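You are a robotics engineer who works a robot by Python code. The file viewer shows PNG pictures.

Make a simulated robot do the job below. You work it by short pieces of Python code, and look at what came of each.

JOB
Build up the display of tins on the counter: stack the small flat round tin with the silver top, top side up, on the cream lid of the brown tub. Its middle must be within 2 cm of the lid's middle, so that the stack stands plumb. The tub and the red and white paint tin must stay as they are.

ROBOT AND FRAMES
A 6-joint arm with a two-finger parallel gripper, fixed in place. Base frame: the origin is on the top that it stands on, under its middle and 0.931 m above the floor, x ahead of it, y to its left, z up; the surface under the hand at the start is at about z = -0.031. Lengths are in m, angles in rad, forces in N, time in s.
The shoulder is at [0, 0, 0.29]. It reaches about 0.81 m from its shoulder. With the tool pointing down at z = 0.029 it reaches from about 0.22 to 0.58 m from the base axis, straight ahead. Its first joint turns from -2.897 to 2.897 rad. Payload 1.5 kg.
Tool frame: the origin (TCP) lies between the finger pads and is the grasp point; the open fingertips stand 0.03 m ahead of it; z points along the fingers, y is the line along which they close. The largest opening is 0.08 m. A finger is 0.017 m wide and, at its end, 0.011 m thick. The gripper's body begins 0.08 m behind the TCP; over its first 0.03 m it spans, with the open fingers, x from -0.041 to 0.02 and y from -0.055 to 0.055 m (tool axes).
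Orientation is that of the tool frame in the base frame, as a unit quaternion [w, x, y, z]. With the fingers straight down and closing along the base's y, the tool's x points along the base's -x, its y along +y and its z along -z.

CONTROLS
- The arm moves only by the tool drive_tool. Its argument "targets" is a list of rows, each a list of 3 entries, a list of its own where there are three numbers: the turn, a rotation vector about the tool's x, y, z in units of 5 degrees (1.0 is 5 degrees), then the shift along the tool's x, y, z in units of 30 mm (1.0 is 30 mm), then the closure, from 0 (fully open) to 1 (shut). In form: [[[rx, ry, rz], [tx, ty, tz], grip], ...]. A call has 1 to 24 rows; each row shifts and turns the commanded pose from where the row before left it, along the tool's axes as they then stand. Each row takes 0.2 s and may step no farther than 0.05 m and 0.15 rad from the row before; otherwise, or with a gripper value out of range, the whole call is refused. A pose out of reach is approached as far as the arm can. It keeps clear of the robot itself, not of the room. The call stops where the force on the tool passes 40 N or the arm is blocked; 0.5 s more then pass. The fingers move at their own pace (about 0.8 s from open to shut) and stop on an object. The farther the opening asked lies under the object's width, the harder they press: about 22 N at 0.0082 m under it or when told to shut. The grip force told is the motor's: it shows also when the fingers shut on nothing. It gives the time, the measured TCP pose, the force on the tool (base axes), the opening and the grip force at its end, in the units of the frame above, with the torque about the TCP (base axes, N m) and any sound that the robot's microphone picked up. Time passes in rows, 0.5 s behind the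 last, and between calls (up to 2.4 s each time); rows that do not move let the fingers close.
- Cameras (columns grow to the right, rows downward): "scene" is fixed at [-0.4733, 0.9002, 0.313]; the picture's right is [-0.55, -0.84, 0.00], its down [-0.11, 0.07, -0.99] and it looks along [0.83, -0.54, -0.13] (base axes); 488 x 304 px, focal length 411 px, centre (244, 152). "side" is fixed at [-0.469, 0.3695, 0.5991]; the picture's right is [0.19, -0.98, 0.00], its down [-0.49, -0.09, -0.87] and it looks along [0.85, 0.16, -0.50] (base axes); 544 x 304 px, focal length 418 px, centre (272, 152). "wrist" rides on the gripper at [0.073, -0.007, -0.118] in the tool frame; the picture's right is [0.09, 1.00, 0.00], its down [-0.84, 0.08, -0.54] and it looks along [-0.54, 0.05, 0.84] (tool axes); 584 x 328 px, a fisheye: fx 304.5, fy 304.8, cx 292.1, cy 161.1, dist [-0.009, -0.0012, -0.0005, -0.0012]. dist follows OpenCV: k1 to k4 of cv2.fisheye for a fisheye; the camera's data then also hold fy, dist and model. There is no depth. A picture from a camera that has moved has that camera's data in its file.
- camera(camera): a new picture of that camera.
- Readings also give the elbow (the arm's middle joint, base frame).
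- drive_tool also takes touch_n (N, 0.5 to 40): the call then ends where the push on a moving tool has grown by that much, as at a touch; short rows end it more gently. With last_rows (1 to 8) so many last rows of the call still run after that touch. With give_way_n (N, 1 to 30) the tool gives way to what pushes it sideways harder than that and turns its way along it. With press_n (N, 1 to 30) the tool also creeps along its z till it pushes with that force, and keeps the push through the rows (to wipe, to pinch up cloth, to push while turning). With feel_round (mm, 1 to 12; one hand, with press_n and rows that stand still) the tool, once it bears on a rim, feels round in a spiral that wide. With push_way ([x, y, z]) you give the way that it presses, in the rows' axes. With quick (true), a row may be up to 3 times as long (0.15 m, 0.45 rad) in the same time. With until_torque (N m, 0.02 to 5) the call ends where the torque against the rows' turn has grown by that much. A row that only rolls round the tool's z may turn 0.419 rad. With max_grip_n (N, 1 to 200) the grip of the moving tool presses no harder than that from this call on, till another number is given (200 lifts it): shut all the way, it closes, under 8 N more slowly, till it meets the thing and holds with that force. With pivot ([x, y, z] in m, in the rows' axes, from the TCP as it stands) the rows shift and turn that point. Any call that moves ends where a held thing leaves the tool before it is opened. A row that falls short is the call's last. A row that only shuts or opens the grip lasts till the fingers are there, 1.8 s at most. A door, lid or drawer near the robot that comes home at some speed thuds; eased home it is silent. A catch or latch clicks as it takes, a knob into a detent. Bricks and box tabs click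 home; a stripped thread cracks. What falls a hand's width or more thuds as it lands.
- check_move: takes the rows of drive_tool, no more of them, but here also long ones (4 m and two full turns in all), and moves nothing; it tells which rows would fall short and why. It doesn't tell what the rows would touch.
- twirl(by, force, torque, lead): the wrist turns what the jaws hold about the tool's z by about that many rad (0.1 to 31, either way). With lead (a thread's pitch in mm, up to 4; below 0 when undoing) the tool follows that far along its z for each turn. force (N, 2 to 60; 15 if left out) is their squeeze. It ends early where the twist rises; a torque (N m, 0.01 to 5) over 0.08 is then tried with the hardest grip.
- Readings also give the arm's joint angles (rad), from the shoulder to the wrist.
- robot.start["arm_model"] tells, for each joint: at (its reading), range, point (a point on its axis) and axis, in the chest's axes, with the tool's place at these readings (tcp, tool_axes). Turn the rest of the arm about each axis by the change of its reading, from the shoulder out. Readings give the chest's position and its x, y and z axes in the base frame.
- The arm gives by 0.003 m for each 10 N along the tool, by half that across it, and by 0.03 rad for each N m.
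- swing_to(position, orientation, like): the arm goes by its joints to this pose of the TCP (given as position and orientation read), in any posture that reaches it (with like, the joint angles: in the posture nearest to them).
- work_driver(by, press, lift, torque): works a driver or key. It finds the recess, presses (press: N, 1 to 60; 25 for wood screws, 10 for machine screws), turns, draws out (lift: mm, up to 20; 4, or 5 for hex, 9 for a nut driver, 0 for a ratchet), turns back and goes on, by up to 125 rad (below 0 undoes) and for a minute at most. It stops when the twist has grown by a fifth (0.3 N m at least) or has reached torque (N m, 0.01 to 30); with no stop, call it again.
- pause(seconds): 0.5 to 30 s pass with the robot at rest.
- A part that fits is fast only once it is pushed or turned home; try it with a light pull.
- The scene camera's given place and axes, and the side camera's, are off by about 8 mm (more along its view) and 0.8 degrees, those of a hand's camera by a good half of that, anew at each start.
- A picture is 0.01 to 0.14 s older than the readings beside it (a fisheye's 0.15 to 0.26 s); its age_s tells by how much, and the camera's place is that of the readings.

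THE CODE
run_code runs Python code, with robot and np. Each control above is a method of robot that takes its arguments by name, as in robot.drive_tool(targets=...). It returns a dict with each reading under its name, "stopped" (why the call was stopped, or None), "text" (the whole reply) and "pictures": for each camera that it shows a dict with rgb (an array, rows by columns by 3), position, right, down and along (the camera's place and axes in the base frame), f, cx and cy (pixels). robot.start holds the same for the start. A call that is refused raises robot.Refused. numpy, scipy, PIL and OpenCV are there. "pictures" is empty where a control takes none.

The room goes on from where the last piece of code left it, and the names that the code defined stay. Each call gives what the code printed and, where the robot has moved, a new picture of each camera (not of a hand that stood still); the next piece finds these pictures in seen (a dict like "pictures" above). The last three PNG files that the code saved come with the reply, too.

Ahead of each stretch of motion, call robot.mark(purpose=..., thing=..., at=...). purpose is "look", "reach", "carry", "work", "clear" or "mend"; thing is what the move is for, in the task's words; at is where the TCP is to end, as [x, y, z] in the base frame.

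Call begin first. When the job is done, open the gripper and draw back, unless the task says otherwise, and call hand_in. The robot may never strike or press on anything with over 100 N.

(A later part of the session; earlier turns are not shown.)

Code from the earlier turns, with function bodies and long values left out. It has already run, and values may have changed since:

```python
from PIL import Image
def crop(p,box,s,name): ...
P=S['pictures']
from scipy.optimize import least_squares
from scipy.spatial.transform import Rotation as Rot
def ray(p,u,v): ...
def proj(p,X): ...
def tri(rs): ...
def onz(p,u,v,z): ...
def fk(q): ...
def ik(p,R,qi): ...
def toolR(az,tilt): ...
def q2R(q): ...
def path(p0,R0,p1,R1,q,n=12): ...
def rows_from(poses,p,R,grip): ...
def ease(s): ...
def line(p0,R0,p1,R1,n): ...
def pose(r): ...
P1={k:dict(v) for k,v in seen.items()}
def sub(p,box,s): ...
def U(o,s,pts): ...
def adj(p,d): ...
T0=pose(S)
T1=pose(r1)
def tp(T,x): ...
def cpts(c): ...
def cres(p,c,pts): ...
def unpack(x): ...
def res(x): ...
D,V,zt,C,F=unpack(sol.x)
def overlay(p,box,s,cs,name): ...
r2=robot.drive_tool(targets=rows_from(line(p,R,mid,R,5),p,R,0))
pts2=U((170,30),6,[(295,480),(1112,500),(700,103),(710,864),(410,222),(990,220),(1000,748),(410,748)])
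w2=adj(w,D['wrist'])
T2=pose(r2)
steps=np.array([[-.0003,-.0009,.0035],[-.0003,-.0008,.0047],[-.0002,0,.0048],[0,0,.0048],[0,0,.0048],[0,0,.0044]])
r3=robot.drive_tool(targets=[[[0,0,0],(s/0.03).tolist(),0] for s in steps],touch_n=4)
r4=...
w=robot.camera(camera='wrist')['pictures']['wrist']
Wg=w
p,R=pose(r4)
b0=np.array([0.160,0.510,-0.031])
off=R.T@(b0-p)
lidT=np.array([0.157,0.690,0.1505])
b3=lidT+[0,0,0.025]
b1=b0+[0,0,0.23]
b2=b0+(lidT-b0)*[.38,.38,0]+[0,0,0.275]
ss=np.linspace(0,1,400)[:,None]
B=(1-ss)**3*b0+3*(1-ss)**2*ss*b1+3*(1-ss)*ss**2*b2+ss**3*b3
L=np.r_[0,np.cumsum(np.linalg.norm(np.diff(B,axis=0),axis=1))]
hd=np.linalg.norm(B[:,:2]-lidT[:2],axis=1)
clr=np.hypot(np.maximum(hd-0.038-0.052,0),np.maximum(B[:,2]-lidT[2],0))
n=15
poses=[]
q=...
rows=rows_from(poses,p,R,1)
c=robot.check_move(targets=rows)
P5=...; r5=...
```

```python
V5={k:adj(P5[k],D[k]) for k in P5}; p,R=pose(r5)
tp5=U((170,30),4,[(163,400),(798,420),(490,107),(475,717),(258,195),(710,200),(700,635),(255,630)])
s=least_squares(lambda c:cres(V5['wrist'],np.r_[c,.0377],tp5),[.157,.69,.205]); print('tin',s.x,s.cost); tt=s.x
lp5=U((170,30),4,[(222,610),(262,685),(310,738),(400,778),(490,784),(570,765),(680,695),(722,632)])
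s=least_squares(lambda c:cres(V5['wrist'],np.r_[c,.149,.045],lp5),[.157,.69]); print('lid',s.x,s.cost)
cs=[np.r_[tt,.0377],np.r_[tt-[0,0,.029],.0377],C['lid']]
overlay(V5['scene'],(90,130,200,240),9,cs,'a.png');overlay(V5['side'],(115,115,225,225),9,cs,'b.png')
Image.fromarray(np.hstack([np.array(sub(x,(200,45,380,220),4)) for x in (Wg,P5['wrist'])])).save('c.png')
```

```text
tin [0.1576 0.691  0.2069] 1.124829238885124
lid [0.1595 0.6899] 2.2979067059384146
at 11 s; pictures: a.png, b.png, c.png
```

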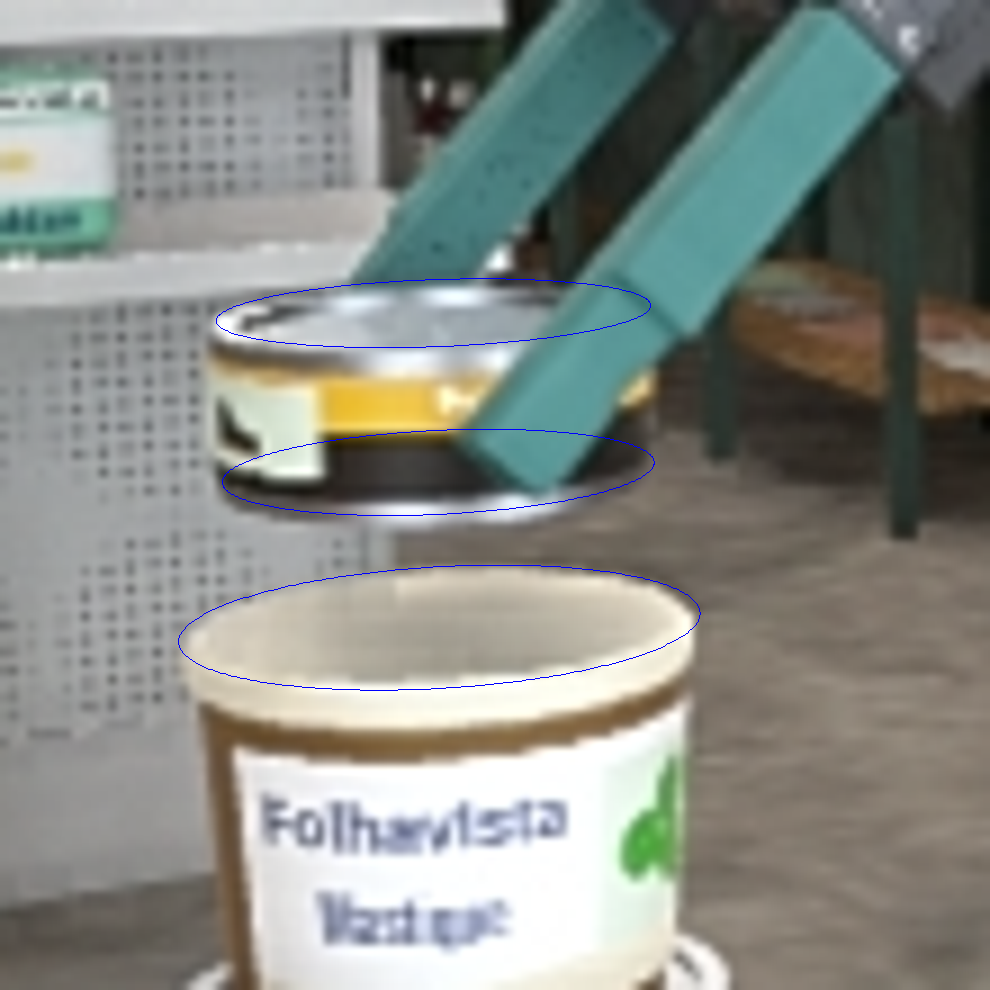

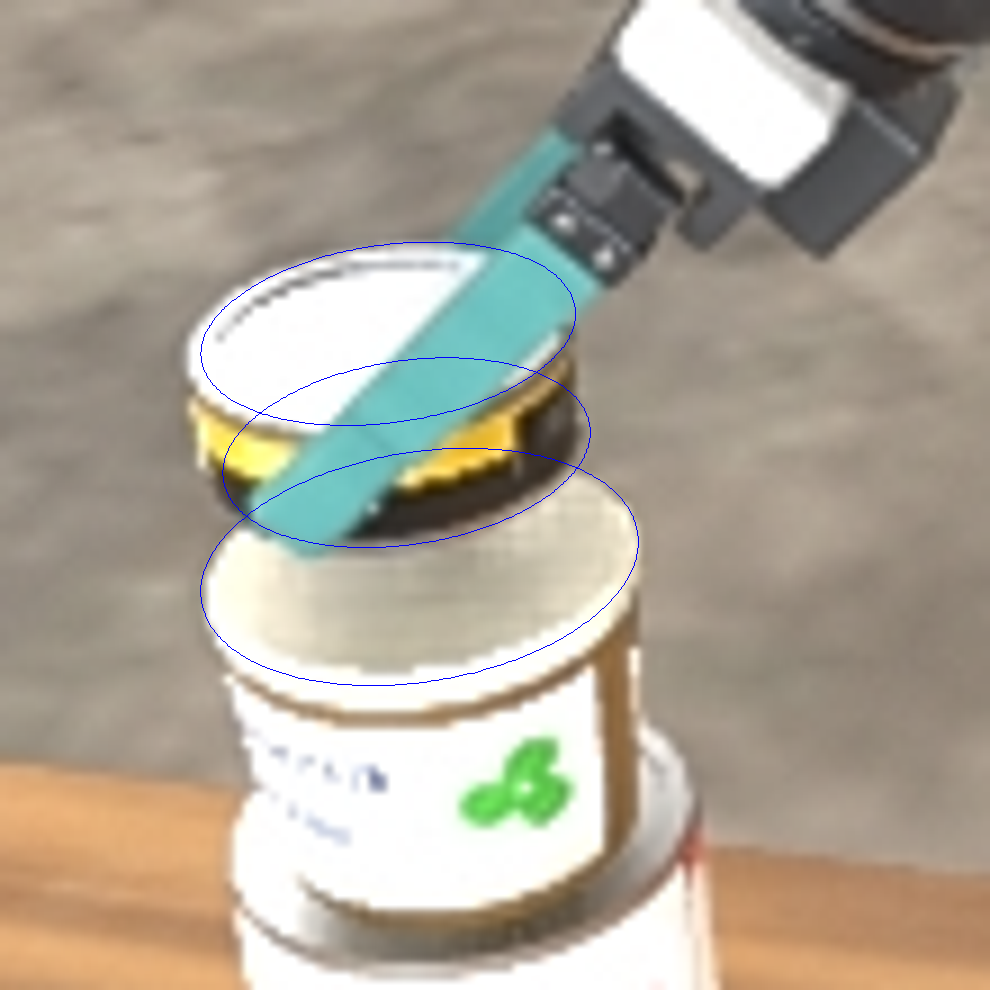

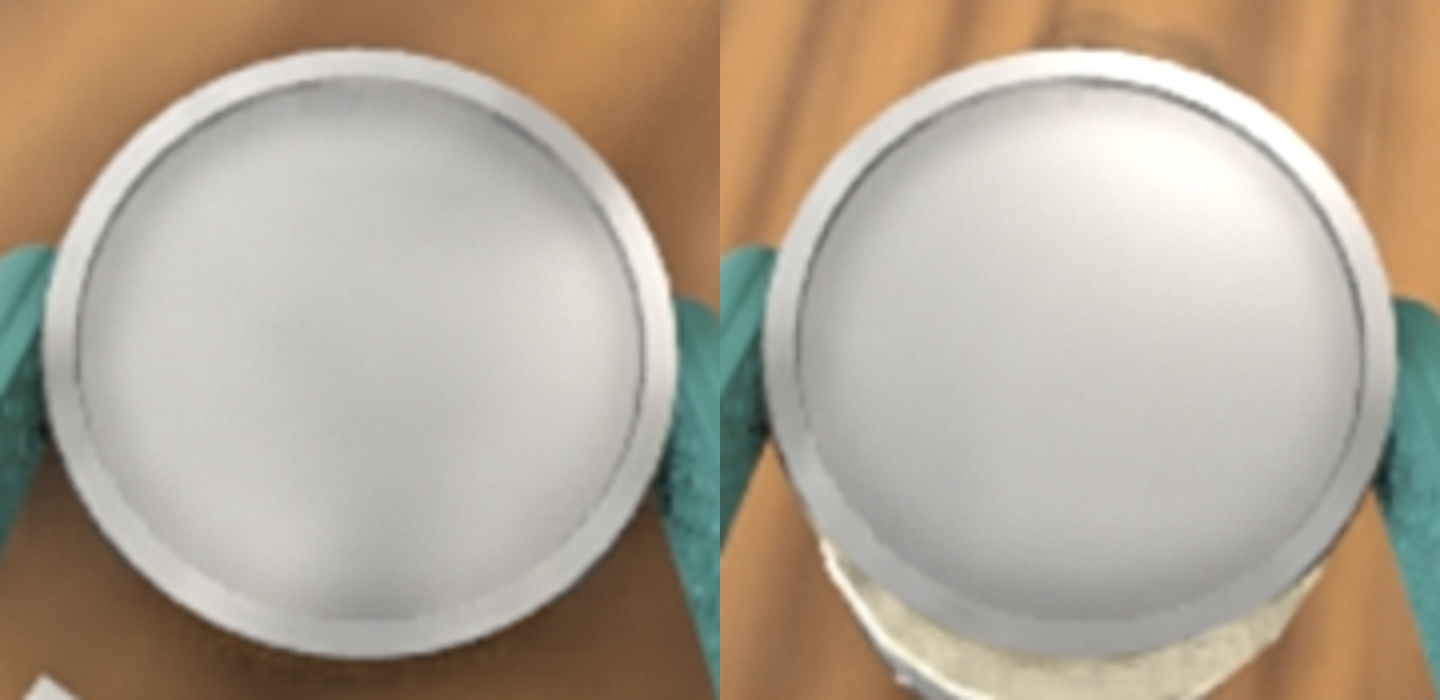

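```python
dz=[.004,.0048,.0048,.0048,.0035,.002]+[.0011]*8
rows=[[[0,0,0],(R.T@np.array([.0003*(i<4),-.00028*(i<4),-d])/0.03).tolist(),1] for i,d in enumerate(dz)]
r6=robot.drive_tool(targets=rows,touch_n=2); print(r6['text'],r6['stopped'])
P6={k:robot.camera(camera=k)['pictures'][k] for k in ('scene','side','wrist')}
crop(P6['wrist'],(170,30,420,250),4,'a.png');crop(P6['scene'],(90,150,200,260),9,'b.png');crop(P6['side'],(115,125,225,235),9,'c.png')
```

```text
t: 13.8
position: [0.16, 0.6776, 0.1786]
orientation: [-0.275, 0.634, 0.676, 0.256]
contact_force: [0.1, -0.4, 0.3]
ft_torque: [0.04, 0.0, -0.01]
opening: 0.0736
finger_force: 22.1
joint angles: [-1.255, 1.052, 0.0, 0.883, 0.38, 0.625, 2.225]
elbow: [0.0862, 0.2618, 0.4124]
joints allow a turn about the tool's z of: [0.698, -5.236]
chest position: [-0.0008, 0.0, 0.2908]
chest axes: [[1.0, 0.0, 0.0], [0.0, 1.0, 0.0], [0.0, 0.0, 1.0]]
stopped in row 11: the force on the tool changed by as much as was asked; the commanded pose now lies on the row's line, as far along as the tool got stopped in row 11: the force on the tool changed by as much as was asked; the commanded pose now lies on the row's line, as far along as the tool got
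at 14 s; pictures: scene, wrist, side, a.png, b.png, c.png
```

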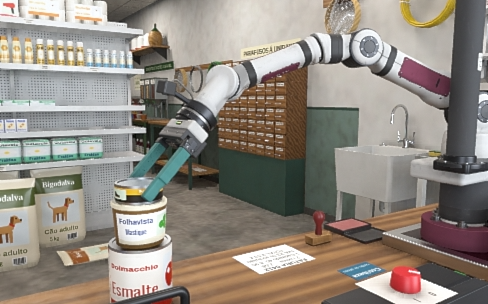

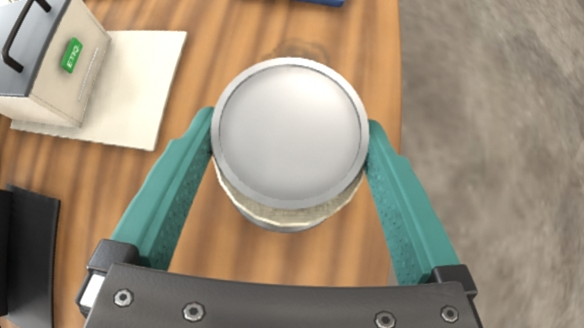

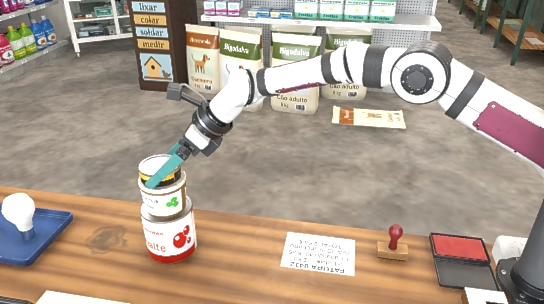

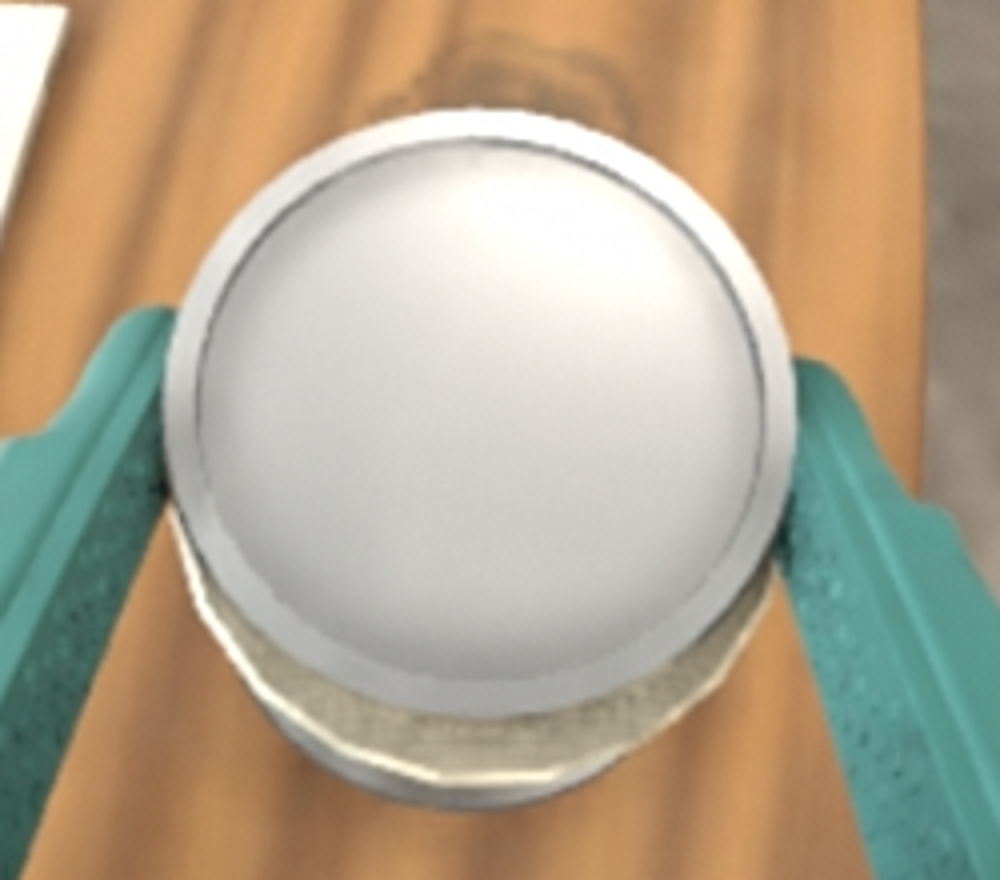

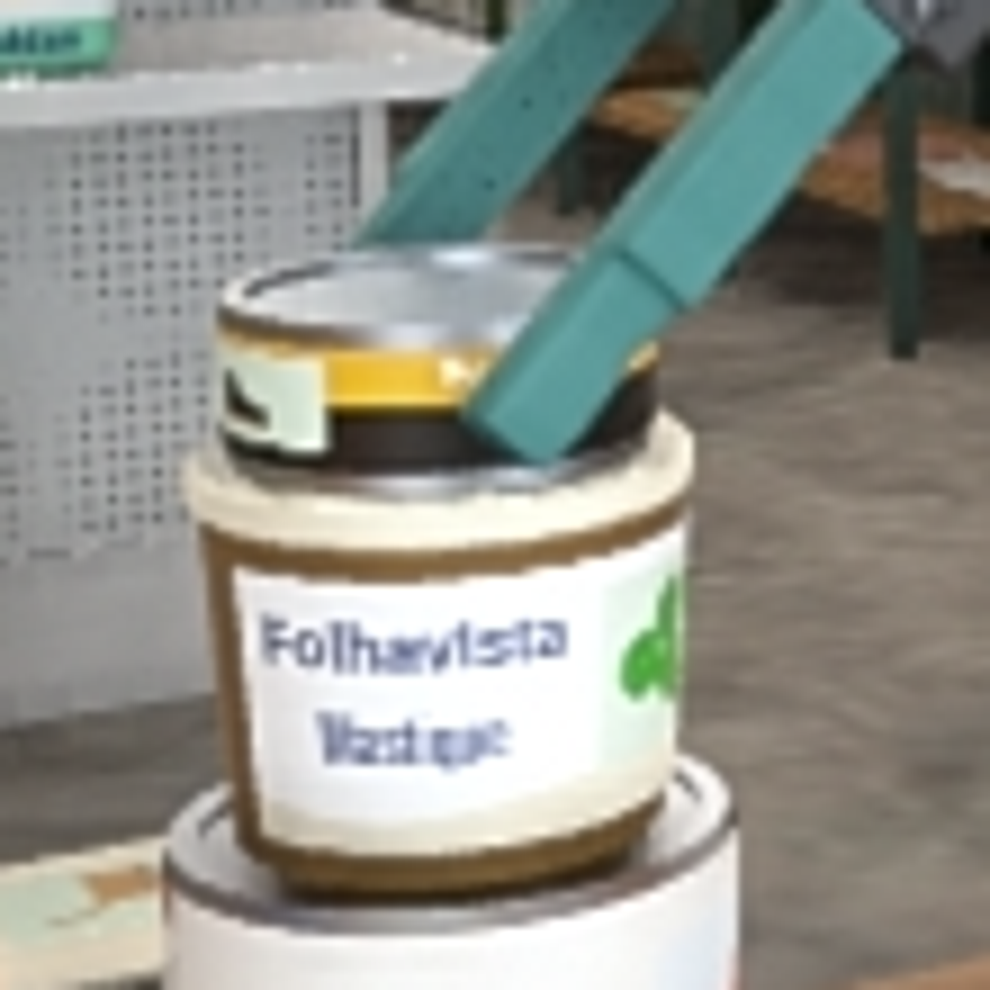

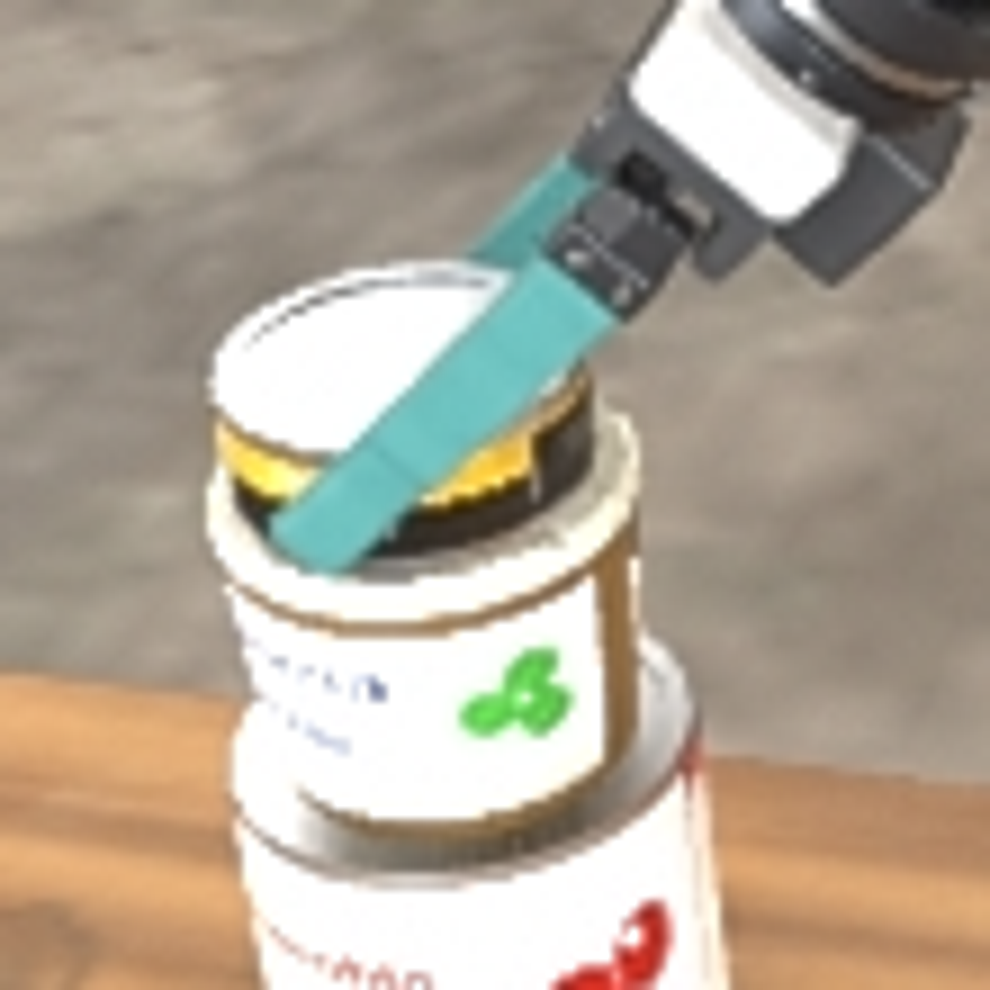

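```python
p,R=pose(r6); end=p-0.13*R[:,2]
rows=[[[0,0,0],[0,0,0],0]]+rows_from(line(p,R,end,R,10),p,R,0)
c=robot.check_move(targets=rows); print(c['text'])
robot.mark(purpose="clear",thing="small flat round tin with the silver top",at=end.tolist())
r7=robot.drive_tool(targets=rows); print(r7['text'])
P7={k:robot.camera(camera=k)['pictures'][k] for k in ('scene','side','wrist')}
crop(P7['wrist'],(200,0,400,170),6,'a.png')
Image.fromarray(np.hstack([np.array(sub(x,(90,165,200,304),7)) for x in (P['scene'],P7['scene'])])).save('b.png')
Image.fromarray(np.hstack([np.array(sub(x,(115,140,225,275),7)) for x in (P['side'],P7['side'])])).save('c.png')
```

```text
every row is in reach
t: 16.7
position: [0.1663, 0.5855, 0.2733]
orientation: [-0.276, 0.633, 0.676, 0.257]
contact_force: [-0.4, 0.3, 0.1]
ft_torque: [-0.02, 0.02, -0.02]
opening: 0.08
finger_force: 0.1
joint angles: [-1.18, 0.607, 0.0, 1.377, 0.494, 0.621, 2.061]
elbow: [0.0754, 0.1807, 0.5158]
joints allow a turn about the tool's z of: [0.873, -5.061]
chest position: [-0.0008, 0.0, 0.2908]
chest axes: [[1.0, 0.0, 0.0], [0.0, 1.0, 0.0], [0.0, 0.0, 1.0]]
at 17 s; pictures: scene, wrist, side, a.png, b.png, c.png
```

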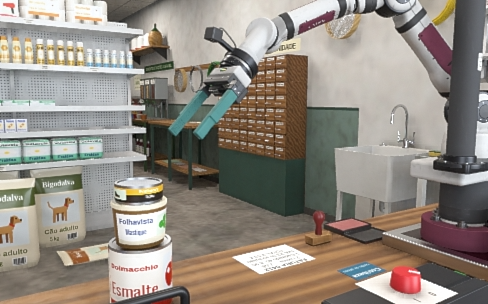

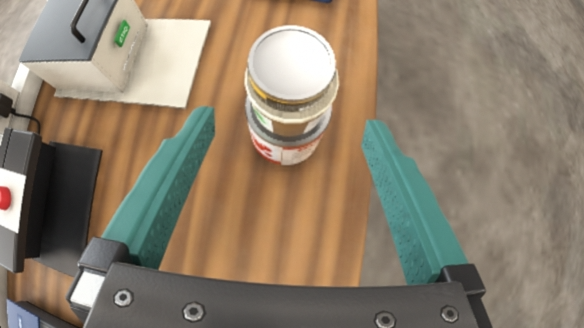

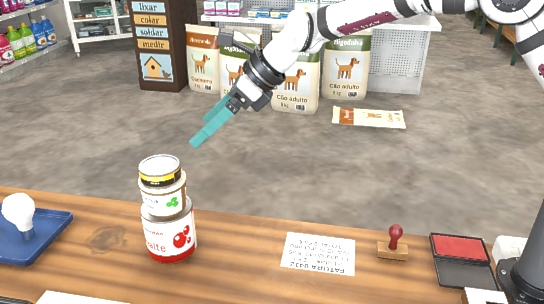

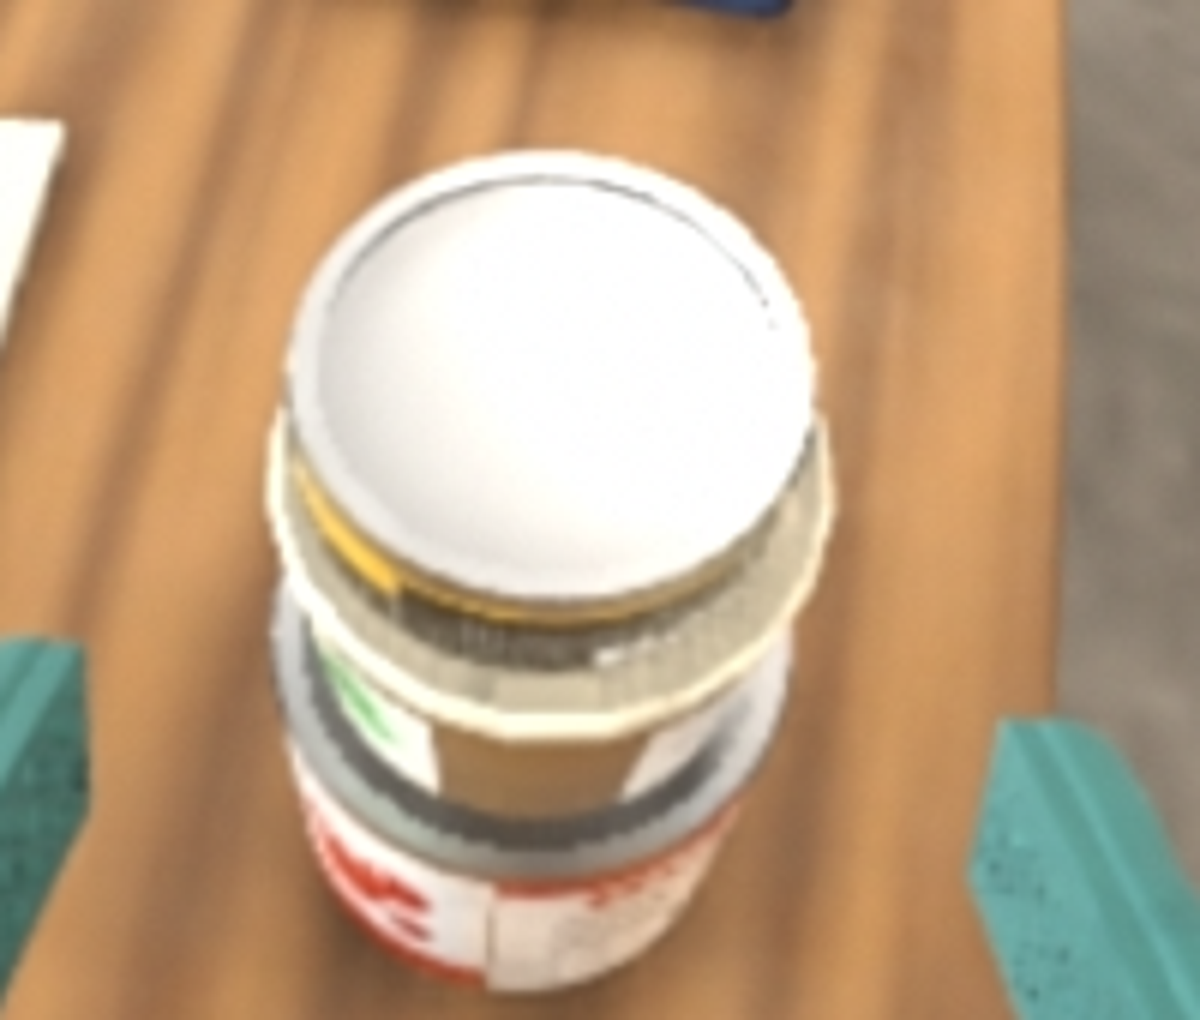

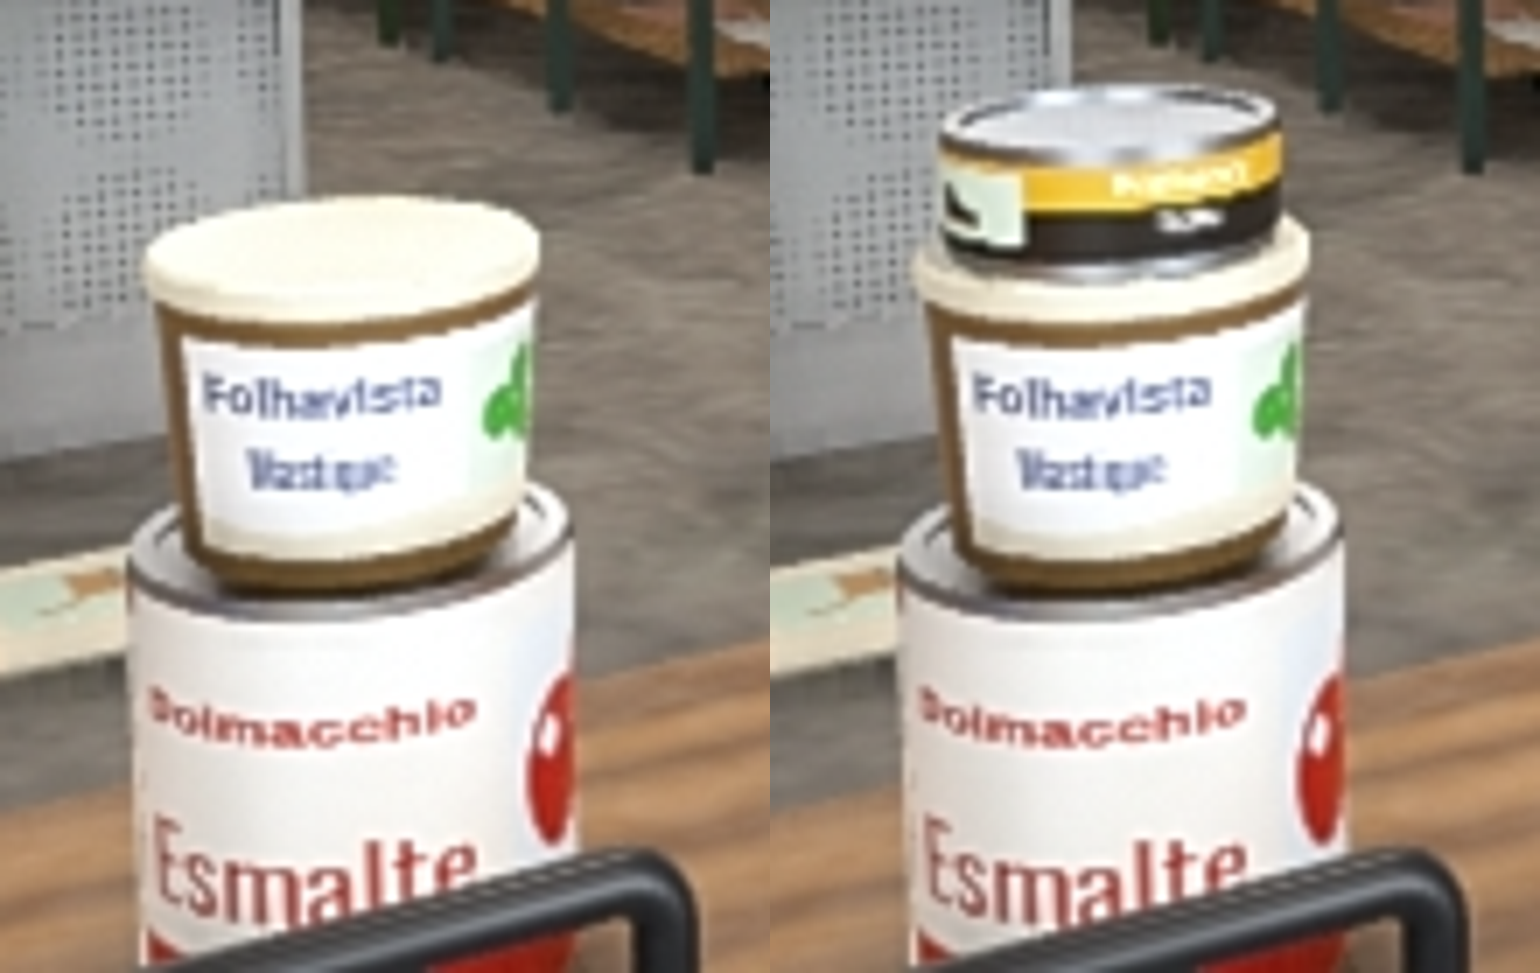

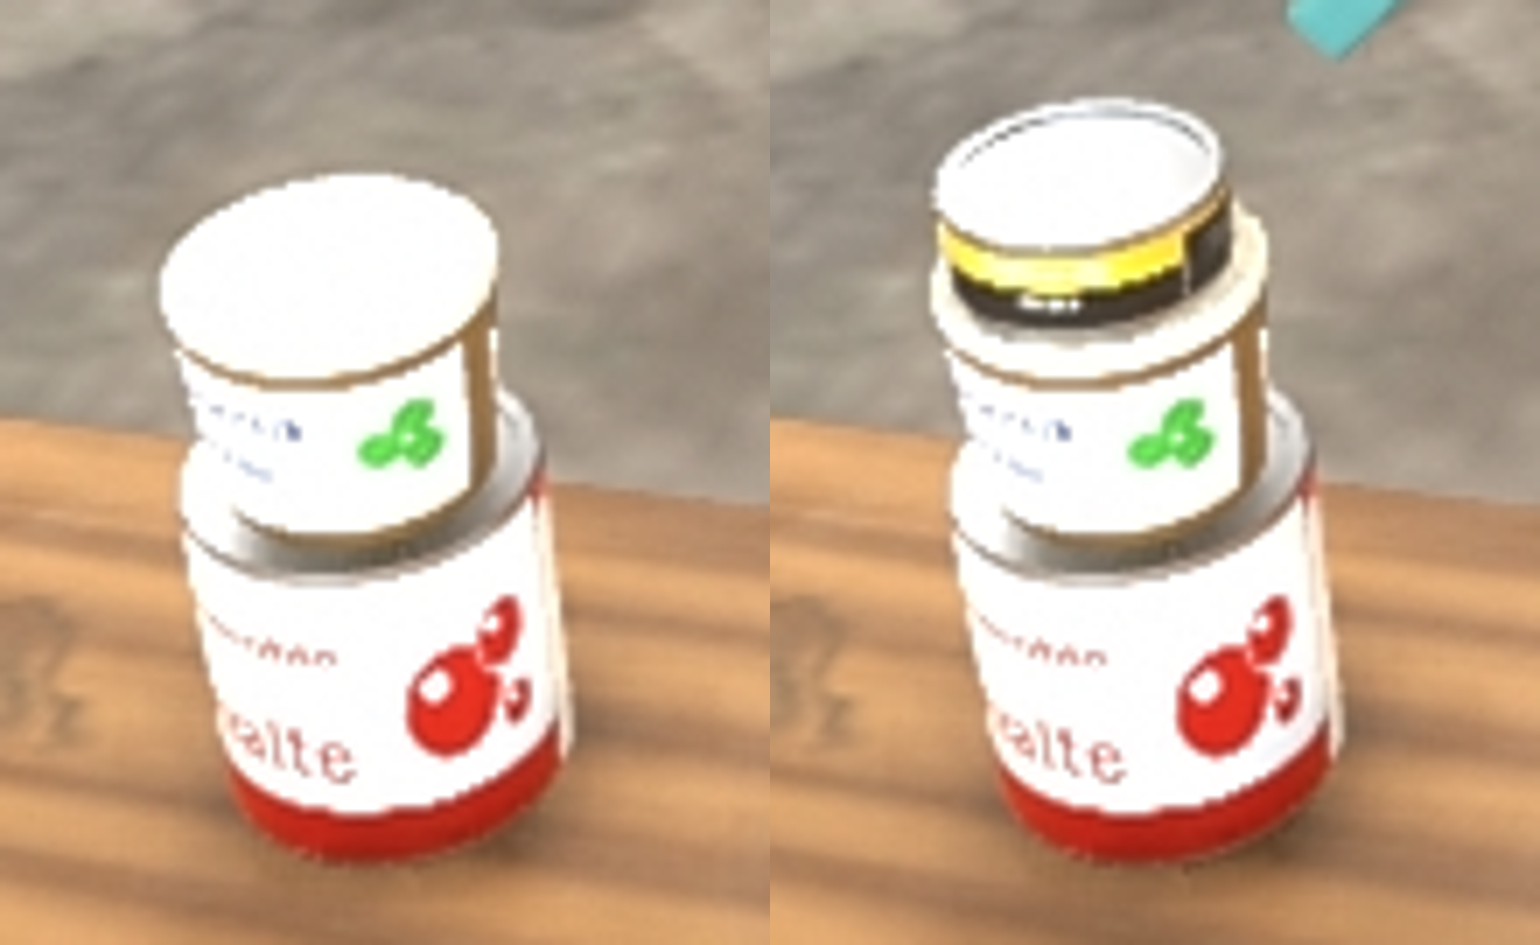

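Request:
hand_in()

```text
Handed in.
```

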